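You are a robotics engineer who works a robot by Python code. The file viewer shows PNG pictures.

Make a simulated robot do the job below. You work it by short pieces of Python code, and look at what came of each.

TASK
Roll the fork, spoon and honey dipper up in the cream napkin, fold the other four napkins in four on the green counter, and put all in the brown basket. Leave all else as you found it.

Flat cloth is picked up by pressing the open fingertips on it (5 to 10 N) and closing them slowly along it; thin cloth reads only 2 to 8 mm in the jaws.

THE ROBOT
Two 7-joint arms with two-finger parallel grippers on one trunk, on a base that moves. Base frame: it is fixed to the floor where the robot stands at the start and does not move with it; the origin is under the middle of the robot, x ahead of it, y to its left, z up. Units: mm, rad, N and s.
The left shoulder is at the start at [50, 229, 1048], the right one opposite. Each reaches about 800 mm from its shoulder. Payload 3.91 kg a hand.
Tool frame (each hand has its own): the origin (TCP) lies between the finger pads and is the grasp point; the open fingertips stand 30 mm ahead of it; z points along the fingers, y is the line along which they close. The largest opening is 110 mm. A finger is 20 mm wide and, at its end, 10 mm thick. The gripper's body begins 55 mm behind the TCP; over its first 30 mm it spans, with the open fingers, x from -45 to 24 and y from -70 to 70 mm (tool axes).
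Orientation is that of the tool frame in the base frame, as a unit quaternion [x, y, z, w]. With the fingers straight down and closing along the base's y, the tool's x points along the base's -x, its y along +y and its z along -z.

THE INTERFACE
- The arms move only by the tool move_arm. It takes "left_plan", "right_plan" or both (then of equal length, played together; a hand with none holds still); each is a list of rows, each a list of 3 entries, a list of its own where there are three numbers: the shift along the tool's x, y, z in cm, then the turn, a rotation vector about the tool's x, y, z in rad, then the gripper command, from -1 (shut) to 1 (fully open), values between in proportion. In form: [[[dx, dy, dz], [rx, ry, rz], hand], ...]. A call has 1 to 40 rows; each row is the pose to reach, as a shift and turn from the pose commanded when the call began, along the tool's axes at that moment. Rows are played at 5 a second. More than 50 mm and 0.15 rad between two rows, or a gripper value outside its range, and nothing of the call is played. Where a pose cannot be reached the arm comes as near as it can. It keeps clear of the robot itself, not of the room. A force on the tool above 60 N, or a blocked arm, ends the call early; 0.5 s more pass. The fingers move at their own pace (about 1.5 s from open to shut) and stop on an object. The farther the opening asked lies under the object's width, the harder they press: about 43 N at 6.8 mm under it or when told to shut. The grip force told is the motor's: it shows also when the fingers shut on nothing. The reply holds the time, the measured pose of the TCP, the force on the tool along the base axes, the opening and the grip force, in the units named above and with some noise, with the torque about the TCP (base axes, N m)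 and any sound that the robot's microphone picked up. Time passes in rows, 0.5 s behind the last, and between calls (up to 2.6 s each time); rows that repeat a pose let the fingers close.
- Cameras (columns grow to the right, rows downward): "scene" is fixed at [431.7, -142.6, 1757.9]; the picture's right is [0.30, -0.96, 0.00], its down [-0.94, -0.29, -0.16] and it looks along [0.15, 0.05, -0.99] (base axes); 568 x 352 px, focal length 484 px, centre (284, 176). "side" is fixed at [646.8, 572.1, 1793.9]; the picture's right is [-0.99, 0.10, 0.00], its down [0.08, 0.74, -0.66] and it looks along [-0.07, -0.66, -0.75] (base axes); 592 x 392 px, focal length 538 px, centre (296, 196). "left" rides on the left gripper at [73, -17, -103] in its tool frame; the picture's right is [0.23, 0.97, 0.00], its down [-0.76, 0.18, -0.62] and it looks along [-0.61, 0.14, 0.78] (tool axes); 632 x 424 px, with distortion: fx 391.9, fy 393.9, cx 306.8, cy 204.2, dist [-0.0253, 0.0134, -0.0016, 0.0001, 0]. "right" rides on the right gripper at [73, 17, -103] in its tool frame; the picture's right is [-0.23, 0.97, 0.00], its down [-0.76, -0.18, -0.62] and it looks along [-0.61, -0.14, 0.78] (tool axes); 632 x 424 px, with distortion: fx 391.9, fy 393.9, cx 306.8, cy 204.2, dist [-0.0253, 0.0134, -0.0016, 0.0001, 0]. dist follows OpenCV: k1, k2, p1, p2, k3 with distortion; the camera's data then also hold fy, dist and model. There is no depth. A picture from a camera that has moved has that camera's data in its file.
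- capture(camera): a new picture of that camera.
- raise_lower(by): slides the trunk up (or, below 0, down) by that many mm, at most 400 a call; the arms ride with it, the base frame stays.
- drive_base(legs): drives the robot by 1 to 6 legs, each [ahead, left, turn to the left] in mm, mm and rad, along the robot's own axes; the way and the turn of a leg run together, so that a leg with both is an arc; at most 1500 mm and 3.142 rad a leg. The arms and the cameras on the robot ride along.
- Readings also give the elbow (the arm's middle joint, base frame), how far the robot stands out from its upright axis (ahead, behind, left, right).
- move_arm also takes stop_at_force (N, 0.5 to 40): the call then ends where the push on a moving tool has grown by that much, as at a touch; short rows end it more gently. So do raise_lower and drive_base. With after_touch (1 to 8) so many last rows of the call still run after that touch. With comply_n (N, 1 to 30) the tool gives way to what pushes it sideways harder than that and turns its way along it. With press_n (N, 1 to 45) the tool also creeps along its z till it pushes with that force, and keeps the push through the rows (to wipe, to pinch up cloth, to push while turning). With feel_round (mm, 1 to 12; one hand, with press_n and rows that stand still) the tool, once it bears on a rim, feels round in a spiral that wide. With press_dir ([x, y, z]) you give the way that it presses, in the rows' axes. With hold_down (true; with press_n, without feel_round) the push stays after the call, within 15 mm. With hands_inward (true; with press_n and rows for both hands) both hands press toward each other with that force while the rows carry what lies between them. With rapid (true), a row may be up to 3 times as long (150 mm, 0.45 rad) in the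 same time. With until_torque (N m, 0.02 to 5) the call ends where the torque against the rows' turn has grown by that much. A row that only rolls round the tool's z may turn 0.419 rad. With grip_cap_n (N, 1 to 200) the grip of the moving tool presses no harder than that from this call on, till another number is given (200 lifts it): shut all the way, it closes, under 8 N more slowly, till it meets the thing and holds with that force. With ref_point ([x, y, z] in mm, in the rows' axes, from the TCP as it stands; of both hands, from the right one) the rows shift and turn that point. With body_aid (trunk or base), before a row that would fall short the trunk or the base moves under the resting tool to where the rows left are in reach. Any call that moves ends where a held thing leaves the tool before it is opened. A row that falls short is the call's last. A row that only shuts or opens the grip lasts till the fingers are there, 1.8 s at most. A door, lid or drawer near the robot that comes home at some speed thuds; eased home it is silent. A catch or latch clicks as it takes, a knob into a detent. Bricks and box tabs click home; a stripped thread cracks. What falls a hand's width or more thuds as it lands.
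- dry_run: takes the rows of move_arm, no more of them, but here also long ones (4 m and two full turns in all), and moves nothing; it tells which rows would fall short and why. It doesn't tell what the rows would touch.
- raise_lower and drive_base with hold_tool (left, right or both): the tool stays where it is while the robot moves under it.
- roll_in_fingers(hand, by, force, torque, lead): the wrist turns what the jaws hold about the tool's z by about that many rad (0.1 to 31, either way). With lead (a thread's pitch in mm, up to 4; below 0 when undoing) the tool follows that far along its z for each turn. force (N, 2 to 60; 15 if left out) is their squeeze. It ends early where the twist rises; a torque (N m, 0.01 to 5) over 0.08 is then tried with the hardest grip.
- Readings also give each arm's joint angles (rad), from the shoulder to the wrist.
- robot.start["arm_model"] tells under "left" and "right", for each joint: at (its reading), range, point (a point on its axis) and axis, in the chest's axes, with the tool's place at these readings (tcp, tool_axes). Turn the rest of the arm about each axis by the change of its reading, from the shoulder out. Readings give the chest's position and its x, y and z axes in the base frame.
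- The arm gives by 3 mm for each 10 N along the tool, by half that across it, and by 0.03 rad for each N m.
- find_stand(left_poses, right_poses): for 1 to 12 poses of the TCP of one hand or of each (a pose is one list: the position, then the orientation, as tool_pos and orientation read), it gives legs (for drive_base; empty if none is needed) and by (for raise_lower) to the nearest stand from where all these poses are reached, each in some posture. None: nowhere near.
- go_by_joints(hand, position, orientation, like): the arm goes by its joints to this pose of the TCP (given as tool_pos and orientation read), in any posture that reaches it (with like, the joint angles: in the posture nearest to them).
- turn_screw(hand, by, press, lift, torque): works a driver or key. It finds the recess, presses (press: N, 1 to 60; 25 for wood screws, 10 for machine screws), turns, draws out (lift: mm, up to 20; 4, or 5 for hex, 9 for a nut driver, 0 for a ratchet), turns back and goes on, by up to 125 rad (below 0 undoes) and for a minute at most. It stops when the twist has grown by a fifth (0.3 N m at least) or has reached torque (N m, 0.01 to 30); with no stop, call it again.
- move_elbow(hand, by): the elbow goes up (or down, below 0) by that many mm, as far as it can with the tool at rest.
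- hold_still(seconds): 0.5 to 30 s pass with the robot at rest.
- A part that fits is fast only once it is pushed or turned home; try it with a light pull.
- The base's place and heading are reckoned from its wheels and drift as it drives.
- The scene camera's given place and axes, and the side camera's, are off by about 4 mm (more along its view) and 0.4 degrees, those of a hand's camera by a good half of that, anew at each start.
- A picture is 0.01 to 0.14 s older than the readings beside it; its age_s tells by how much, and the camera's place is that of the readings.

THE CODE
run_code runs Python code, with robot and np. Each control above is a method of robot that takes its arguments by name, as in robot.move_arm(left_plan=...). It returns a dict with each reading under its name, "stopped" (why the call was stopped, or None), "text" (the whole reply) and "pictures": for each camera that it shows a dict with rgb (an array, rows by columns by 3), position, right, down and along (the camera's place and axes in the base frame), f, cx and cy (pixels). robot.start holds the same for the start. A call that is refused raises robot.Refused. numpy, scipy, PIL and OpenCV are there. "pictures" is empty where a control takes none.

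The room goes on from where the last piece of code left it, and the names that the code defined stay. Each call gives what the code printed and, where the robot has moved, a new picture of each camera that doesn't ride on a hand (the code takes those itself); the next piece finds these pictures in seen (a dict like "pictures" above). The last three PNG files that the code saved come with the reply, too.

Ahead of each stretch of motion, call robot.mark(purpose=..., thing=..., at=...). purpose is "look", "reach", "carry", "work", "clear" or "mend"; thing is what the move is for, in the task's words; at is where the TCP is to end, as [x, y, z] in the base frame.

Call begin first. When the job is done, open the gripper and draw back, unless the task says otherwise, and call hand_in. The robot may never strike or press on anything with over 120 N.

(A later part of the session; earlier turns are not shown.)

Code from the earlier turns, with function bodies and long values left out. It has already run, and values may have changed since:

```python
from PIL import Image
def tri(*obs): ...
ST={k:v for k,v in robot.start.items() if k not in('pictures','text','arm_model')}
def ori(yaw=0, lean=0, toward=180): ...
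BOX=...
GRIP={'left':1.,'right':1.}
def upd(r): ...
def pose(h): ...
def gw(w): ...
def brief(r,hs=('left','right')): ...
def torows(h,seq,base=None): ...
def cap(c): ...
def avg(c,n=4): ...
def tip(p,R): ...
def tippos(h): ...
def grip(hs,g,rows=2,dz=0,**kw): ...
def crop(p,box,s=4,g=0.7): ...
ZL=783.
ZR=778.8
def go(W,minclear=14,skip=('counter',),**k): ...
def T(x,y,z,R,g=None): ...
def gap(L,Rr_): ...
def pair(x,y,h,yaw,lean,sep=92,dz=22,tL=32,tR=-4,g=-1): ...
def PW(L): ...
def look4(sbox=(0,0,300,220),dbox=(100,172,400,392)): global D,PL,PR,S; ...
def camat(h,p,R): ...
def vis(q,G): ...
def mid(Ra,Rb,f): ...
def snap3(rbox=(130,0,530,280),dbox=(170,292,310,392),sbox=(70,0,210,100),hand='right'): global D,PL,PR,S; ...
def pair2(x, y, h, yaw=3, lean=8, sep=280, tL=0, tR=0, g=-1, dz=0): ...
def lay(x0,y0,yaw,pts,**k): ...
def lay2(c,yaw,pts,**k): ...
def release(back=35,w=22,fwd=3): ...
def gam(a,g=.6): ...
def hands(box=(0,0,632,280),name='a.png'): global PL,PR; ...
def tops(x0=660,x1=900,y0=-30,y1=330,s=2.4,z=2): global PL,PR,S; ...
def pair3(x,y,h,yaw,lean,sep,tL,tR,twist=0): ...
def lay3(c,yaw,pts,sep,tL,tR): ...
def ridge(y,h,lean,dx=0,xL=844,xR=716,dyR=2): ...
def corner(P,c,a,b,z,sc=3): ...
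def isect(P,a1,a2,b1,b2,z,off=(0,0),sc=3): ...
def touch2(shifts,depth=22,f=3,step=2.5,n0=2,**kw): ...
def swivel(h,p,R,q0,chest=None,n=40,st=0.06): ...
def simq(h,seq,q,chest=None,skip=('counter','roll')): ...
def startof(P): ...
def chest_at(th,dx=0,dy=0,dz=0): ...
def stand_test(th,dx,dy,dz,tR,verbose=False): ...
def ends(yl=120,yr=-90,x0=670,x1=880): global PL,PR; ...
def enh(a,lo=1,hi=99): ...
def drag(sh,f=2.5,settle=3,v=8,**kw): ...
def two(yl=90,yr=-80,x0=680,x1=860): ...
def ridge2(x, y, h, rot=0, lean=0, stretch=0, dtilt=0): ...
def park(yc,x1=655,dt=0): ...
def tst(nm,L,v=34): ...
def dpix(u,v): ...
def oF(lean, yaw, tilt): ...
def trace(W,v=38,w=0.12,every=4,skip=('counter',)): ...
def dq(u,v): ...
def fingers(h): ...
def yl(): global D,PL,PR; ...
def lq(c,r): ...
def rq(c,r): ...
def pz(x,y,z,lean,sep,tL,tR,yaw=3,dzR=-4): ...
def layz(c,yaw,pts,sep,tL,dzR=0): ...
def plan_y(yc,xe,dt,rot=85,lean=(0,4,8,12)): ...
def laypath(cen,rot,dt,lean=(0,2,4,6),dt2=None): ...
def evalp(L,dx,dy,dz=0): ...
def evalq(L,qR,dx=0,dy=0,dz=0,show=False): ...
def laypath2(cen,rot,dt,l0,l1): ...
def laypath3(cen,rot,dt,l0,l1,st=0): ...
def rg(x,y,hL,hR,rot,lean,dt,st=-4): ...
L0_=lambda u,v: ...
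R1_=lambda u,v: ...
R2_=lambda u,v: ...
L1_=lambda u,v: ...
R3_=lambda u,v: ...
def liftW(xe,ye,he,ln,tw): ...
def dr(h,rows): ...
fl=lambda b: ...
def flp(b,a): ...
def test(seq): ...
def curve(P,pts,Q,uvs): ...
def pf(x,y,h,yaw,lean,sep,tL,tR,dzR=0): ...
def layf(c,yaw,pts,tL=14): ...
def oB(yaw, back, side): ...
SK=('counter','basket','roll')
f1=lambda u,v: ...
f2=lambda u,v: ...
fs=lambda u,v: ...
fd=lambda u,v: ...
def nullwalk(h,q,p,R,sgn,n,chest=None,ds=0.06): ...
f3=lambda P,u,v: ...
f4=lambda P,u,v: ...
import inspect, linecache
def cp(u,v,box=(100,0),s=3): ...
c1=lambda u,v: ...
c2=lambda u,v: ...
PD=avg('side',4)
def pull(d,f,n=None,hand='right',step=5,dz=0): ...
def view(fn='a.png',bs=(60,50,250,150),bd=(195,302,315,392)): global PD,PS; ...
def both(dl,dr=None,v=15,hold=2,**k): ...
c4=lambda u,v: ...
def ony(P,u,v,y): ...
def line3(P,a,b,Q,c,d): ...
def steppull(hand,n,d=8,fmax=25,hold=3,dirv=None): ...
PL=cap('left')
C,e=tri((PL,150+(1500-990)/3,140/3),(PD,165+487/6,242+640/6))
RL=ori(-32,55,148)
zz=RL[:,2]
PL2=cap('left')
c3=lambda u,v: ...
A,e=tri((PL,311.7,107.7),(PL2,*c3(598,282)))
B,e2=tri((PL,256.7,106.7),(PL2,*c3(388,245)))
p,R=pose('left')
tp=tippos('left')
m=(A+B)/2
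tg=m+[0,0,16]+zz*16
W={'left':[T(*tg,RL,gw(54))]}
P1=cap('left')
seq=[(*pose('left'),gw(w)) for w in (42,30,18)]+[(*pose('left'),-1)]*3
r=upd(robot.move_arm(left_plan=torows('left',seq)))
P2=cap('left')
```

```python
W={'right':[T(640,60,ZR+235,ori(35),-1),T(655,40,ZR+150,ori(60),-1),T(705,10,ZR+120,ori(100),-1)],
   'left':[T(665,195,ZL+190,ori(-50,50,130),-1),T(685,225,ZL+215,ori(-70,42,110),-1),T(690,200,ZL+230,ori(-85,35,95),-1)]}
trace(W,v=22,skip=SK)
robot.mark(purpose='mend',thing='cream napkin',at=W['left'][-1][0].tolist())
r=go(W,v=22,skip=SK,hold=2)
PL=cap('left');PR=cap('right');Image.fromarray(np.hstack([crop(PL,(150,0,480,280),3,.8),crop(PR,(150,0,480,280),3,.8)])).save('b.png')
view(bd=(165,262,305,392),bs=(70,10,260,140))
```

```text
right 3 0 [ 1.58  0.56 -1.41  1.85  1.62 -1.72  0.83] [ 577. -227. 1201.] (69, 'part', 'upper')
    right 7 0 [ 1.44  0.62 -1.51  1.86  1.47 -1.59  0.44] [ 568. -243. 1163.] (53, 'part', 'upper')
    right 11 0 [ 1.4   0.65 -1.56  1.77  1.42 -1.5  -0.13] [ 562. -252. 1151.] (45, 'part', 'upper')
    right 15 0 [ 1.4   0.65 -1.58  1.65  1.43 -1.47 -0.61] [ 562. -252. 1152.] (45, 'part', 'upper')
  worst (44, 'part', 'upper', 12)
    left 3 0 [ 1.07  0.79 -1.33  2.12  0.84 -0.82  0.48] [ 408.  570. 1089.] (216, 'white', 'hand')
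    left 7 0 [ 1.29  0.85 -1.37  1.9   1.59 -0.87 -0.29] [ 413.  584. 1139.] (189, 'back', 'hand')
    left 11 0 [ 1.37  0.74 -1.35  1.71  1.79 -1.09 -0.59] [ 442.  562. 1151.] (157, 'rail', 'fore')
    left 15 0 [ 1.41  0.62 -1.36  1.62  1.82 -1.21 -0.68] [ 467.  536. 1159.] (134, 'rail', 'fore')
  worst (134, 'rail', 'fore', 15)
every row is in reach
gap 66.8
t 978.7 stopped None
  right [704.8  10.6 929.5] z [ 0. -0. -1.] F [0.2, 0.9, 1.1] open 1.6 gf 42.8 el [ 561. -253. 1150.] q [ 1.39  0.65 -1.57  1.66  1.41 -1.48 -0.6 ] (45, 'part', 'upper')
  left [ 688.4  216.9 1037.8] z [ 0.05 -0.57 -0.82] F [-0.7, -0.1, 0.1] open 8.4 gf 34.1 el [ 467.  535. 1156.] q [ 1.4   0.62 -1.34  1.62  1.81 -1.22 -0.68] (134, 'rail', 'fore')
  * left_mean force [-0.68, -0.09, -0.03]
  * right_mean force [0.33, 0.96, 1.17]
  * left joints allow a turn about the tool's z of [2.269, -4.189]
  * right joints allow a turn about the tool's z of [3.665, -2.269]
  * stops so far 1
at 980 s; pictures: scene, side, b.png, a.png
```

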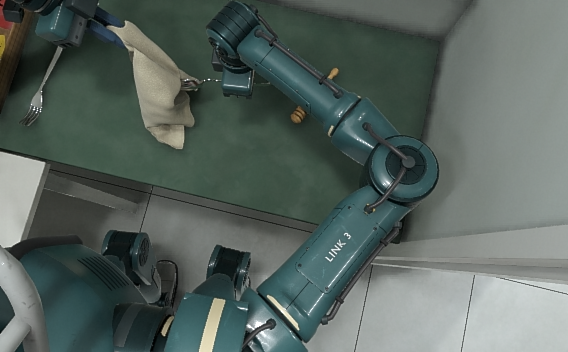

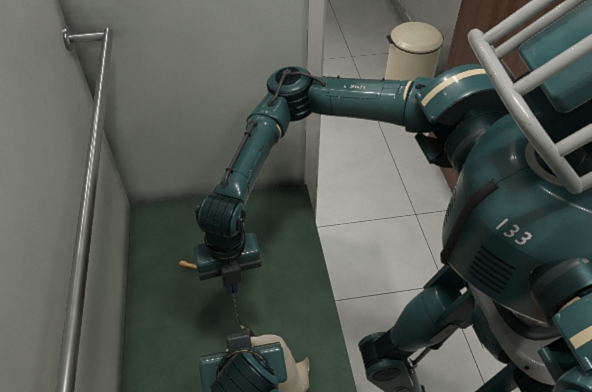

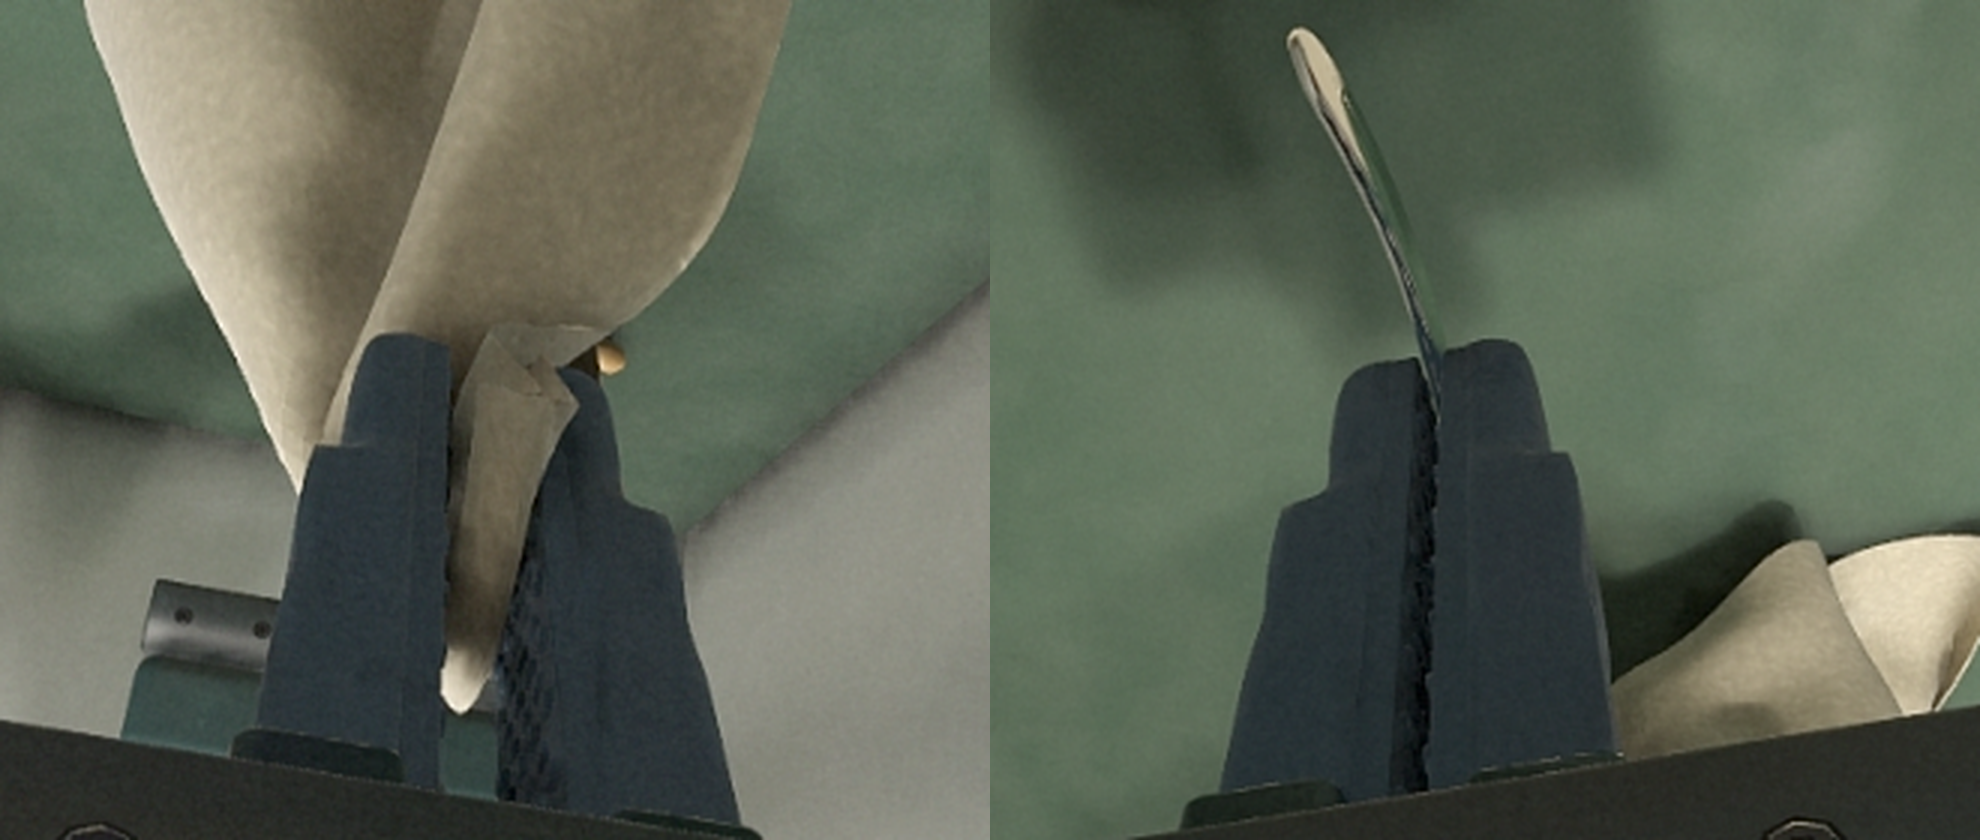

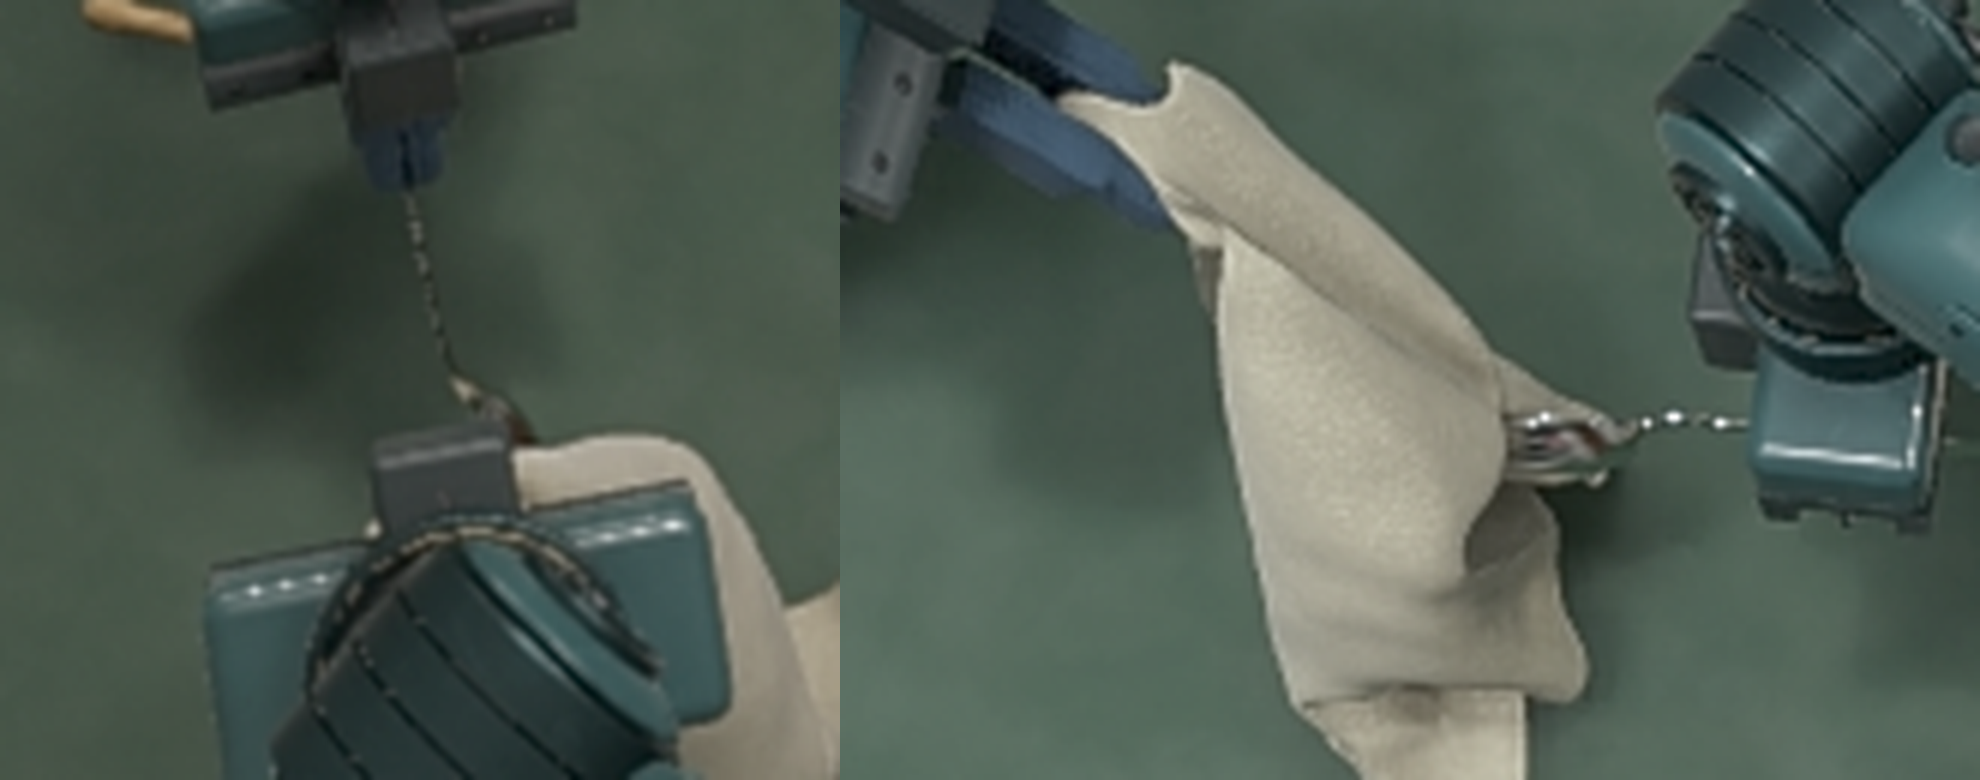

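```python
p,R=pose('left');d=np.array([-0.15,0.95,-0.27])
robot.mark(purpose='mend',thing='cream napkin',at=(p+d*150).tolist())
r=upd(robot.move_arm(left_plan=torows('left',[(p+d*5*(i+1),R,-1) for i in range(30)]),stop_at_force=8));brief(r);print(tippos('left').round())
view(bd=(185,282,325,392),bs=(50,10,260,160))
```

```text
t 986.9 stopped None
  left [666.3 359.7 998.3] z [ 0.05 -0.57 -0.82] F [-0.6, 0.3, 0.6] open 8.4 gf 34.5 el [ 387.  602. 1144.] q [ 1.27  0.95 -1.29  1.63  1.91 -1.27 -1.02] (145, 'basket', 'hand')
  right [705.    9.9 928.9] z [ 0.01 -0.   -1.  ] F [0.2, 0.5, 0.4] open 1.6 gf 43.1 el [ 561. -252. 1150.] q [ 1.39  0.65 -1.57  1.66  1.41 -1.48 -0.6 ] (45, 'part', 'upper')
  * left joints allow a turn about the tool's z of [1.92, -4.189]
  * stops so far 1
[668. 343. 974.]
at 987 s; pictures: scene, side
```

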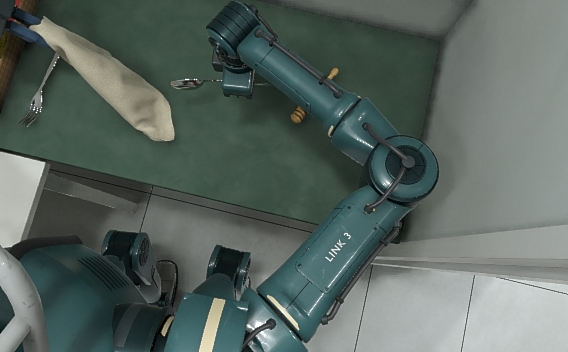

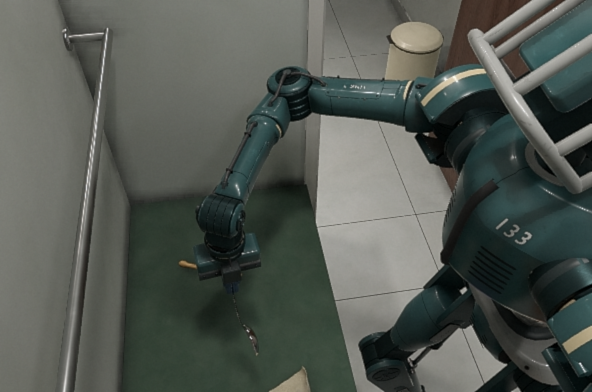

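```python
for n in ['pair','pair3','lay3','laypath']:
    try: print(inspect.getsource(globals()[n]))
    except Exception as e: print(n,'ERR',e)
print(BOX)
Rs=ori(3,30,93)
W={'right':[T(650,-15,ZR+95,ori(50,12,93),-1),T(600,-32,ZR+45,Rs,-1),T(598,-35,ZR+15,Rs,-1)]}
trace(W,v=[30,30,12],skip=SK)
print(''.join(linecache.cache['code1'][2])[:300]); print(ST['chest position'])
```

```text
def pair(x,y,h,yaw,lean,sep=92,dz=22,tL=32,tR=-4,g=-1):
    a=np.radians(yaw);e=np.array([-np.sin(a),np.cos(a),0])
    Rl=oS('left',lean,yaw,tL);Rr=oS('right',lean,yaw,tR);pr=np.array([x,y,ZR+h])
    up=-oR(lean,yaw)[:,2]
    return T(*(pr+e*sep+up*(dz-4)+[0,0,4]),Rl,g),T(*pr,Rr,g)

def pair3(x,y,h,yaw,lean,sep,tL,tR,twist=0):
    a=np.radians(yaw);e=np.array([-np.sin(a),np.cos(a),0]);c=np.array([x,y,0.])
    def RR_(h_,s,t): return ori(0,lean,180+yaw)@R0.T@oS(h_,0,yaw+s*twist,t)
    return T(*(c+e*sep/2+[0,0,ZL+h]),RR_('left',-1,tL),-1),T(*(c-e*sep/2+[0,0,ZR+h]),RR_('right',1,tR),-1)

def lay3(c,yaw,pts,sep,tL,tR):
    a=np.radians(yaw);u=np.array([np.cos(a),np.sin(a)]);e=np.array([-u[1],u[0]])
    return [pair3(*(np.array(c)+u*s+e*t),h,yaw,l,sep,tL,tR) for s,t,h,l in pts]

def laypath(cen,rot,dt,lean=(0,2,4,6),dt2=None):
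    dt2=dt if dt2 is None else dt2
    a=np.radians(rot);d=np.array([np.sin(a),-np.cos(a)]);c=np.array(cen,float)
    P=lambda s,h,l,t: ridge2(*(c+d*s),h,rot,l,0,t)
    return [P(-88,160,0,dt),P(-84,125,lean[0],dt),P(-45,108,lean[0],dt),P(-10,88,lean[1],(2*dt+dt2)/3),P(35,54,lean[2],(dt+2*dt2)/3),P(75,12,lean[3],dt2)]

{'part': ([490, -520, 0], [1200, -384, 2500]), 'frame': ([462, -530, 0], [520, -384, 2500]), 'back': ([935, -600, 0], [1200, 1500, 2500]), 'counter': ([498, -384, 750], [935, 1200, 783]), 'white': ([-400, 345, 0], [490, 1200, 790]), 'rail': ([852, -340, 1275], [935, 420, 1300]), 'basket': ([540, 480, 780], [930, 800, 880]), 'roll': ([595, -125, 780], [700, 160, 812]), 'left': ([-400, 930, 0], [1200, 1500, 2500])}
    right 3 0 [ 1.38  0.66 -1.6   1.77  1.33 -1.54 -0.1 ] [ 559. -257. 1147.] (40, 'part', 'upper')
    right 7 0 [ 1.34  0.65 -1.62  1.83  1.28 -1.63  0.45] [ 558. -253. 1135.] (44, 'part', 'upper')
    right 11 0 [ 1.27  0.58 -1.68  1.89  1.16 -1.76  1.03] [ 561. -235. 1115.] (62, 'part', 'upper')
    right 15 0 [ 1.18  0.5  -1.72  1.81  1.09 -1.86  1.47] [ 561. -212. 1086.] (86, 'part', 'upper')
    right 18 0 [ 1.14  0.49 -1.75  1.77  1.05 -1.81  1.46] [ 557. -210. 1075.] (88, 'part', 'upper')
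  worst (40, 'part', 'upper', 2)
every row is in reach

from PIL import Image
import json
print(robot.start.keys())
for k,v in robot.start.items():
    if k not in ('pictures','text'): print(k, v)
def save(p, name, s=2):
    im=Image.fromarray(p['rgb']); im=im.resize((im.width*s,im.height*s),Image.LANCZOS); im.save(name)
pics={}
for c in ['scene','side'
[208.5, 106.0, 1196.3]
at 987 s; pictures: scene, side
```

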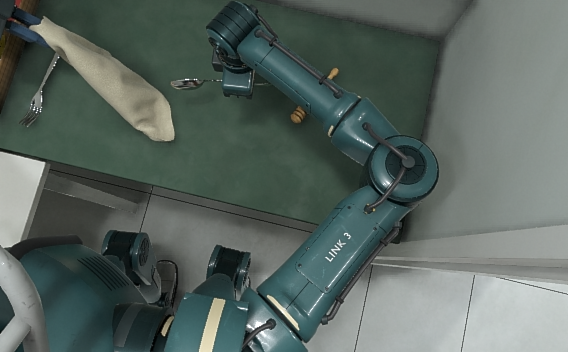

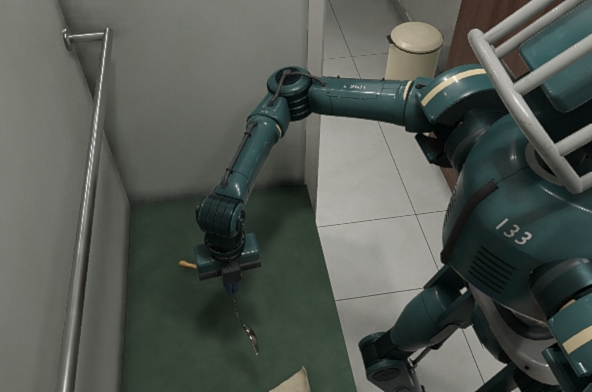

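```python
PD=avg('side',10);PS=avg('scene',10)
Image.fromarray(np.hstack([crop(PD,(215,280,285,365),11,.7),crop(PS,(160,45,245,130),11,.7)])).save('a.png')
```

```text
at 987 s; pictures: a.png
```

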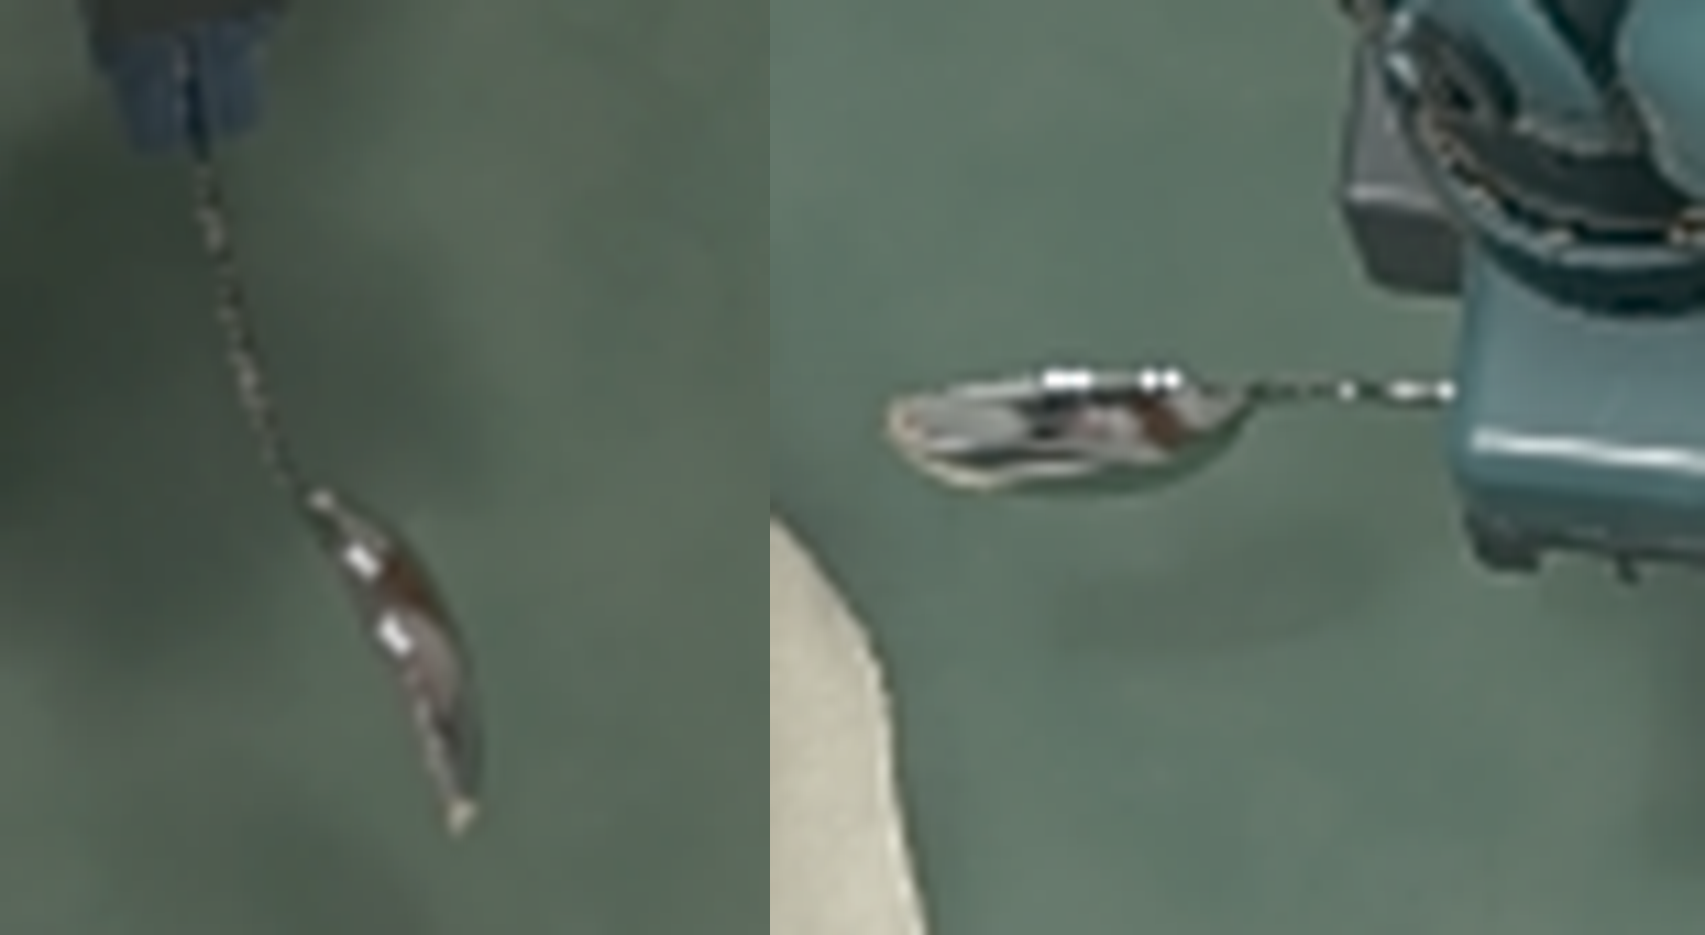

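```python
Rs=ori(-2,32,88)
RLh=ori(-80,62,100)
W={'right':[T(650,-15,ZR+95,ori(50,12,90),-1),T(594,-34,ZR+45,Rs,-1),T(592,-38,ZR+14,Rs,-1)],
   'left':[T(665,300,ZL+270,ori(-84,48,96),-1),T(660,250,ZL+345,RLh,-1),T(660,245,ZL+352,RLh,-1)]}
trace(W,v=[30,30,12],skip=SK)
robot.mark(purpose='mend',thing='spoon',at=W['right'][-1][0].tolist())
r=go(W,v=[30,30,12],skip=SK,hold=1)
PR=cap('right');Image.fromarray(crop(PR,(120,0,510,280),2,.8)).save('b.png')
```

```text
right 3 0 [ 1.38  0.66 -1.6   1.76  1.34 -1.54 -0.1 ] [ 559. -257. 1146.] (41, 'part', 'upper')
    right 7 0 [ 1.34  0.65 -1.62  1.82  1.29 -1.63  0.43] [ 559. -252. 1135.] (45, 'part', 'upper')
    right 11 0 [ 1.28  0.58 -1.68  1.88  1.19 -1.76  1.01] [ 562. -235. 1117.] (62, 'part', 'upper')
    right 15 0 [ 1.19  0.49 -1.71  1.81  1.14 -1.89  1.5 ] [ 563. -209. 1089.] (88, 'part', 'upper')
    right 19 0 [ 1.13  0.47 -1.75  1.74  1.09 -1.84  1.53] [ 557. -205. 1073.] (93, 'part', 'upper')
  worst (41, 'part', 'upper', 2)
    left 3 0 [ 1.29  0.95 -1.24  1.65  2.   -1.26 -1.  ] [ 386.  603. 1148.] (157, 'rail', 'fore')
    left 7 0 [ 1.3   0.95 -1.19  1.68  2.1  -1.23 -0.97] [ 387.  603. 1150.] (148, 'rail', 'hand')
    left 11 0 [ 1.3   0.95 -1.14  1.74  2.16 -1.15 -0.89] [ 387.  604. 1153.] (133, 'rail', 'hand')
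    left 15 0 [ 1.29  0.95 -1.09  1.79  2.21 -1.05 -0.84] [ 387.  604. 1152.] (129, 'rail', 'hand')
    left 19 0 [ 1.31  0.94 -1.09  1.8   2.21 -1.04 -0.81] [ 390.  602. 1154.] (127, 'rail', 'hand')
  worst (127, 'rail', 'hand', 18)
every row is in reach
gap 159.0
t 991.3 stopped None
  right [591.9 -21.2 819.5] z [-0.01 -0.53 -0.85] F [0.4, -1.5, 1.7] open 1.6 gf 43.3 el [ 570. -196. 1098.] q [ 1.24  0.44 -1.89  1.74  1.18 -1.75  1.58] (17, 'roll', 'hand')
  left [ 656.   270.5 1148.8] z [ 0.15 -0.87 -0.47] F [-1.7, 0.8, 0.6] open 8.4 gf 34.2 el [ 392.  601. 1153.] q [ 1.31  0.94 -1.09  1.79  2.2  -1.05 -0.81] (126, 'rail', 'hand')
  * left joints allow a turn about the tool's z of [2.269, -4.189]
  * right joints allow a turn about the tool's z of [1.571, -4.538]
  * stops so far 1
at 992 s; pictures: scene, side, b.png
```

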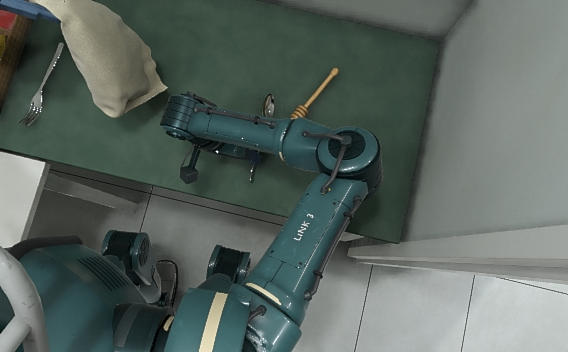

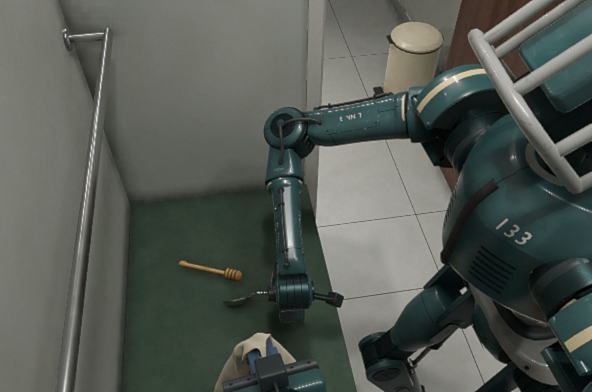

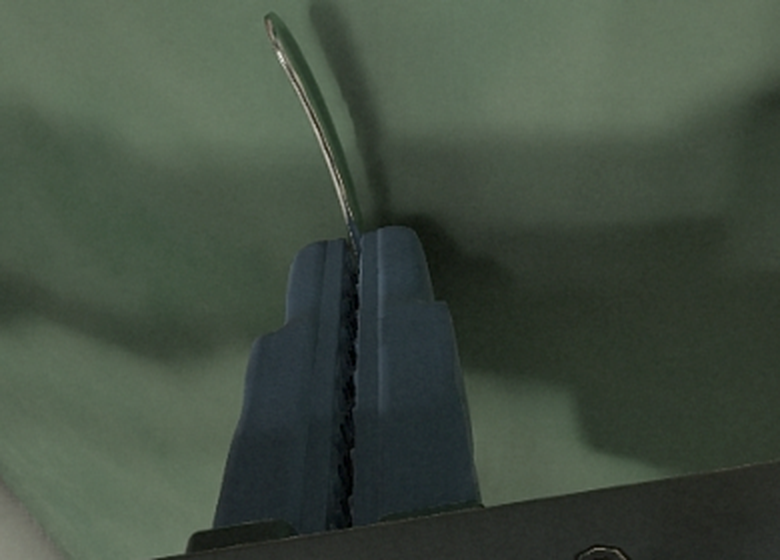

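```python
robot.mark(purpose='clear',thing='spoon',at=[592,-10,ZR+80])
r=grip('right',gw(22),rows=2)
p,R=pose('right')
W={'right':[(p-22*R[:,2]+[0,0,4],R,gw(26)),T(620,0,ZR+85,ori(45,12,90),gw(50)),T(680,50,ZR+110,ori(98,30,275),gw(70))]}
trace(W,v=[12,30,30],skip=SK)
robot.mark(purpose='reach',thing='cream napkin',at=W['right'][-1][0].tolist())
r=go(W,v=[12,30,30],skip=SK,hold=1)
PR=avg('right',2);Image.fromarray(crop(PR,(60,0,570,290),3,.8)).save('b.png')
view(bd=(185,272,325,392),bs=(30,0,300,190))
```

```text
t 992.6 stopped None
  right [591.9 -21.2 818.2] z [-0.02 -0.53 -0.85] F [0.4, -0.6, -0.5] open 21.4 gf 0.0 el [ 570. -197. 1097.] q [ 1.24  0.45 -1.88  1.74  1.18 -1.75  1.58] (16, 'roll', 'hand')
  * left_mean force [-1.72, 0.95, 0.63]
  * right_mean force [0.48, -0.75, -0.01]
  * right joints allow a turn about the tool's z of [1.571, -4.538]
  * stops so far 1
    right 3 0 [ 1.31  0.46 -1.84  1.82  1.23 -1.76  1.46] [ 575. -199. 1116.] (97, 'part', 'upper')
    right 7 0 [ 1.39  0.56 -1.8   1.9   1.27 -1.63  0.97] [ 571. -228. 1142.] (68, 'part', 'upper')
    right 11 0 [ 1.41  0.68 -1.74  1.94  1.3  -1.44  0.48] [ 557. -261. 1153.] (36, 'part', 'upper')
    right 15 0 [ 1.38  0.81 -1.67  1.93  1.38 -1.16 -0.06] [ 535. -296. 1151.] (3, 'frame', 'upper')
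    right 19 0 [ 1.3   0.85 -1.58  1.77  1.66 -0.99 -0.73] [ 525. -306. 1137.] (-6, 'frame', 'upper')
    right 20 0 [ 1.29  0.84 -1.57  1.74  1.7  -0.99 -0.8 ] [ 525. -305. 1134.] (-5, 'frame', 'upper')
  worst (-7, 'part', 'upper', 18)
every row is in reach
Traceback (most recent call last):
  File "code453", line 7, in <module>
    r=go(W,v=[12,30,30],skip=SK,hold=1)
  File "code57", line 7, in go
    if pr['clear'][0]<min(minclear,c0-1): raise RuntimeError('clearance %s %s'%(h,pr))
                                          ^^^^^^^^^^^^^^^^^^^^^^^^^^^^^^^^^^^^^^^^^^^^
RuntimeError: clearance right {'clear': (-7, 'part', 'upper', 18), 'ikerr': np.float64(0.0), 'lim': np.float64(0.22), 'q': [1.29, 0.84, -1.57, 1.74, 1.7, -0.99, -0.8], 'el': [525.0, -305.0, 1134.0]}
at 993 s; pictures: scene, side
```

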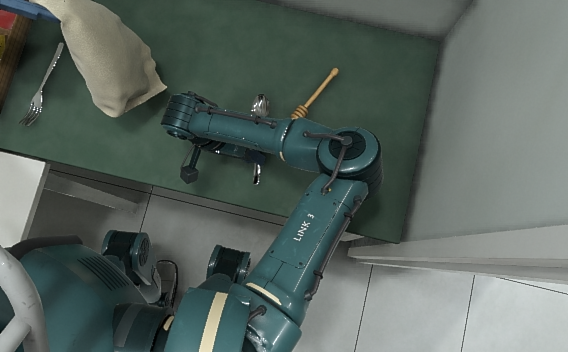

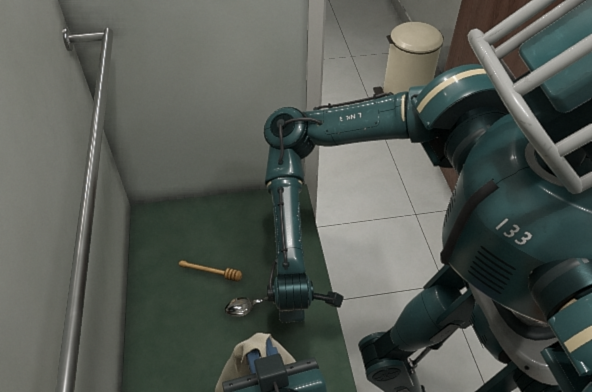

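```python
robot.mark(purpose='clear',thing='spoon',at=[630,20,ZR+125])
W={'right':[(p-22*R[:,2]+[0,0,4],R,gw(26)),T(630,20,ZR+95,ori(45,8,90),gw(50))]}
r=go(W,v=[12,30],skip=SK,quiet=True)
r=upd(robot.move_elbow(hand='right',by=-110));brief(r,['right'])
PL=avg('left',2);Image.fromarray(crop(PL,(60,0,570,290),2,.8)).save('b.png')
view(bd=(185,272,325,392),bs=(30,0,220,150))
```

```text
t 997.0 stopped None
  right [630.2  23.9 904. ] z [-0.   -0.14 -0.99] F [0.3, 0.1, 0.5] open 50.2 gf 0.0 el [ 532. -229. 1044.] q [ 0.95  0.54 -1.16  1.87  1.04 -1.9   0.49] (69, 'part', 'upper')
  * stops so far 1
at 997 s; pictures: scene, side, b.png, a.png
```

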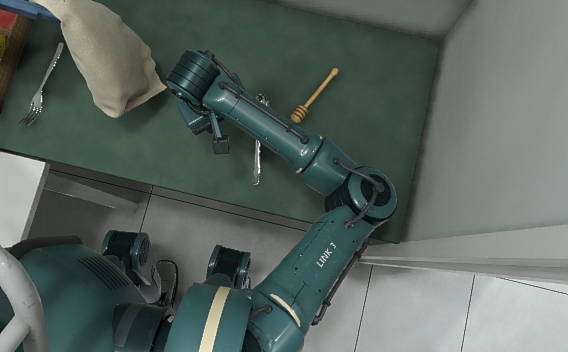

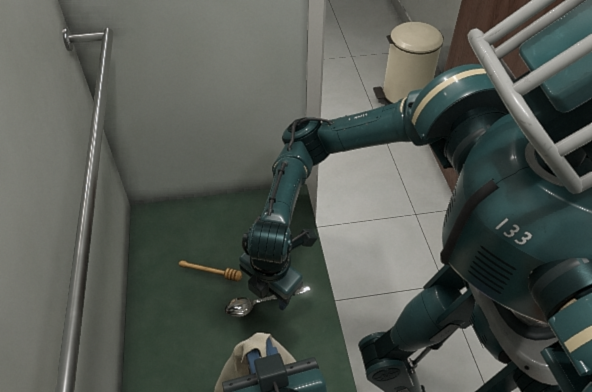

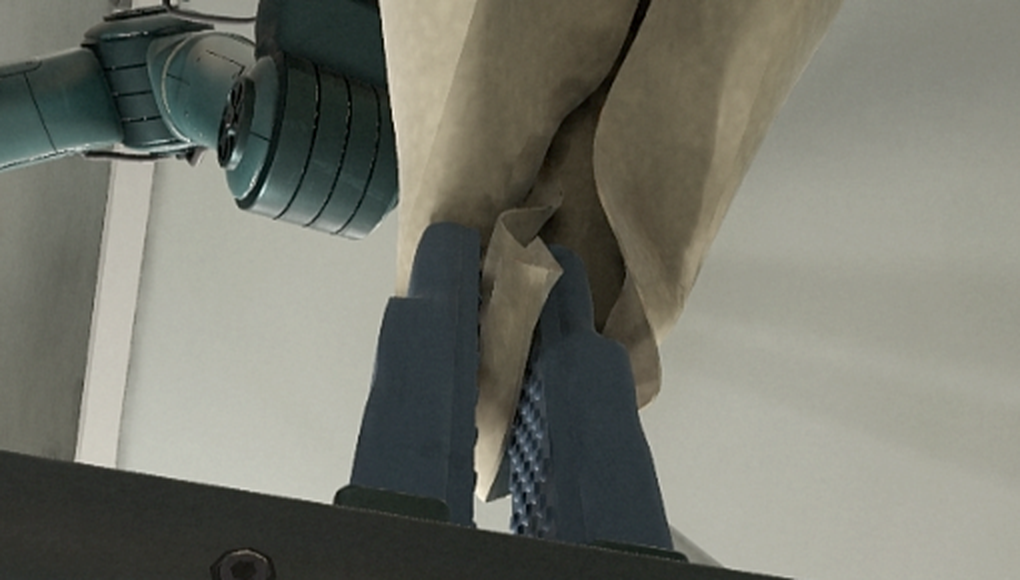

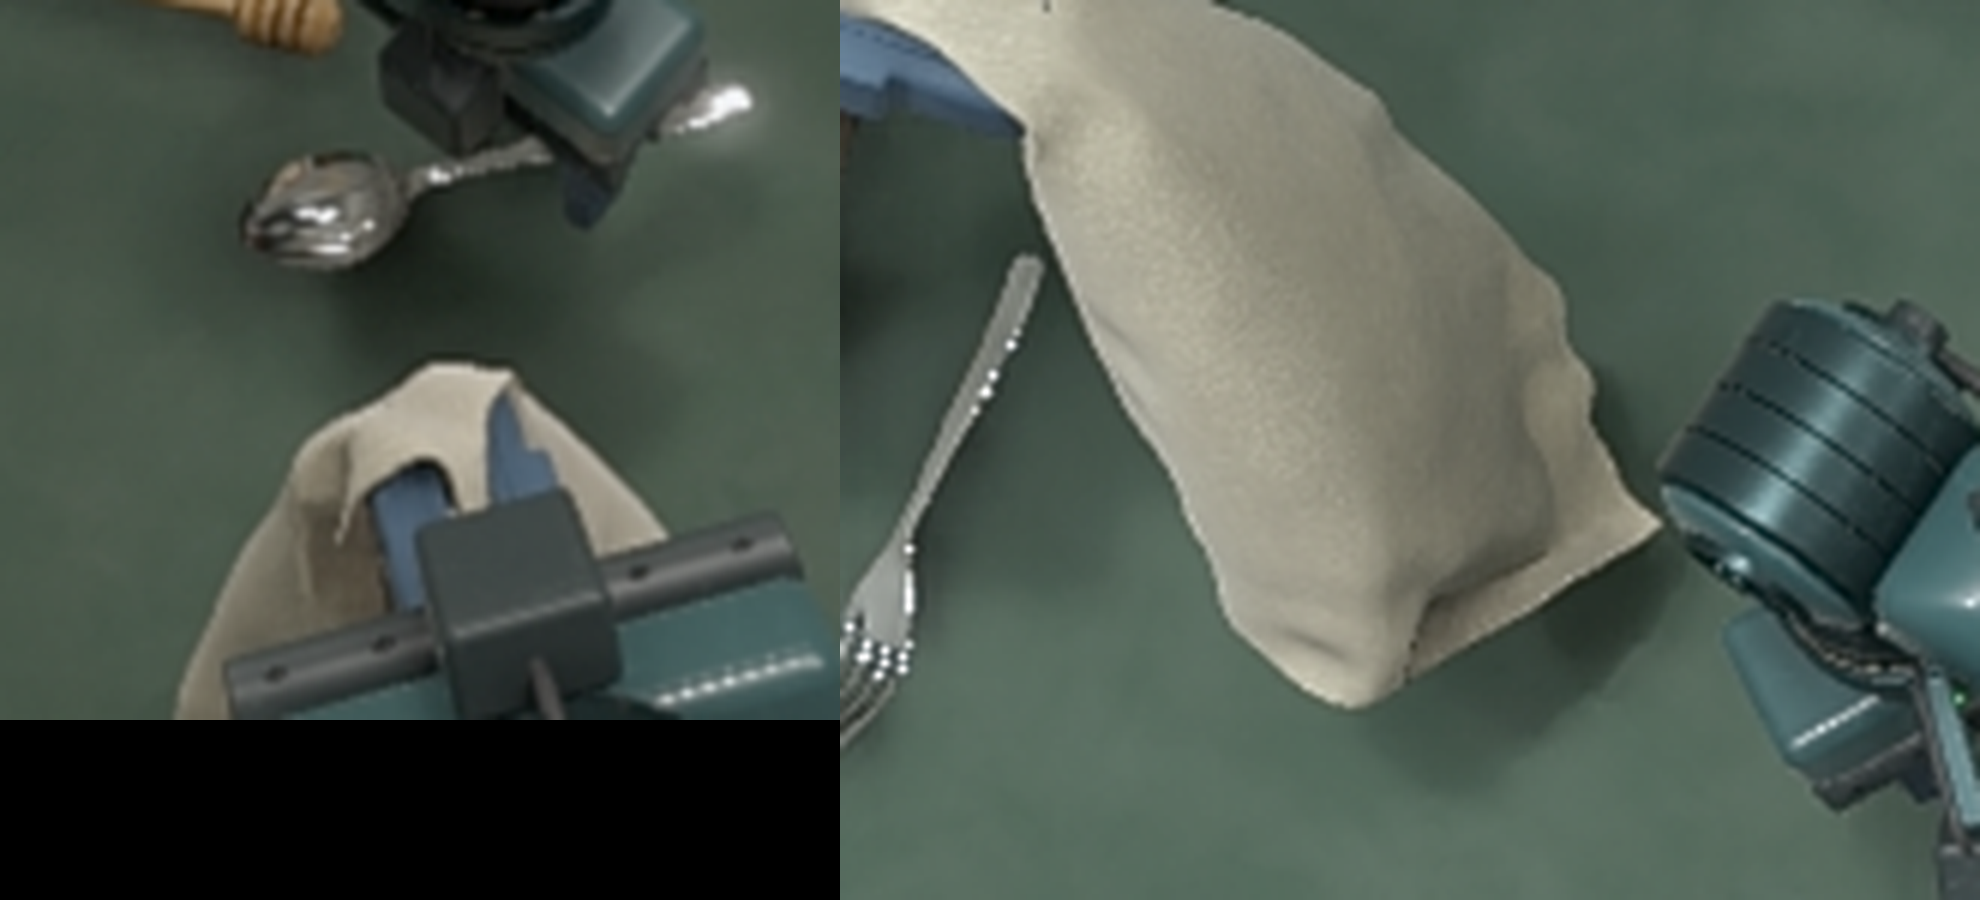

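```python
W={'left':[T(680,240,ZL+385,ori(-55,62,125),-1),T(715,225,ZL+390,ori(-5,62,175),-1)],
   'right':[T(615,60,ZR+115,ori(48,18,228),gw(70)),T(610,105,ZR+135,ori(48,35,228),gw(80))]}
trace(W,v=30,skip=SK)
robot.mark(purpose='mend',thing='cream napkin',at=W['left'][-1][0].tolist())
r=go(W,v=30,skip=SK,hold=3)
PR=cap('right');Image.fromarray(crop(PR,(60,0,570,290),3,.8)).save('b.png')
view(bd=(185,272,325,392),bs=(30,0,220,150))
```

```text
left 3 0 [ 1.48  1.02 -1.21  2.02  1.81 -0.78 -0.17] [ 375.  614. 1187.] (130, 'rail', 'hand')
    left 7 0 [ 1.61  0.92 -1.33  2.2   1.05 -0.92  0.8 ] [ 400.  599. 1210.] (148, 'rail', 'hand')
    left 11 0 [ 1.67  0.65 -1.38  2.19  0.74 -1.42  1.31] [ 463.  541. 1225.] (168, 'rail', 'hand')
    left 12 0 [ 1.67  0.61 -1.39  2.18  0.72 -1.47  1.34] [ 469.  534. 1227.] (170, 'rail', 'hand')
  worst (127, 'rail', 'hand', 0)
    right 3 0 [ 0.83  0.67 -1.08  2.14  0.93 -1.61  0.52] [ 501. -269. 1033.] (32, 'frame', 'upper')
    right 7 0 [ 0.78  0.68 -1.07  2.23  0.8  -1.49  0.58] [ 491. -273. 1024.] (29, 'frame', 'upper')
    right 11 0 [ 0.72  0.69 -1.08  2.28  0.67 -1.39  0.61] [ 482. -275. 1015.] (27, 'frame', 'upper')
    right 12 0 [ 0.72  0.69 -1.08  2.29  0.65 -1.38  0.62] [ 480. -275. 1014.] (27, 'frame', 'upper')
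  worst (27, 'frame', 'upper', 11)
every row is in reach
gap 126.7
t 1000.5 stopped None
  left [ 688.7  227.2 1187. ] z [ 0.88 -0.07 -0.47] F [-3.2, 1.5, 0.7] open 2.2 gf 43.0 el [ 470.  533. 1224.] q [ 1.67  0.61 -1.37  2.17  0.73 -1.48  1.34] (170, 'rail', 'hand')
  right [599.3  92.  938.5] z [ 0.38  0.42 -0.82] F [0.2, 2.3, 1.2] open 78.1 gf 0.1 el [ 485. -276. 1018.] q [ 0.75  0.7  -1.1   2.29  0.66 -1.37  0.64] (25, 'frame', 'upper')
  * left_mean force [-3.15, 1.49, 0.76]
  * right_mean force [0.17, 2.3, 1.22]
  * left joints allow a turn about the tool's z of [5.236, -2.967]
  * right joints allow a turn about the tool's z of [3.142, -4.887]
  * stops so far 1
at 1002 s; pictures: scene, side, b.png, a.png
```

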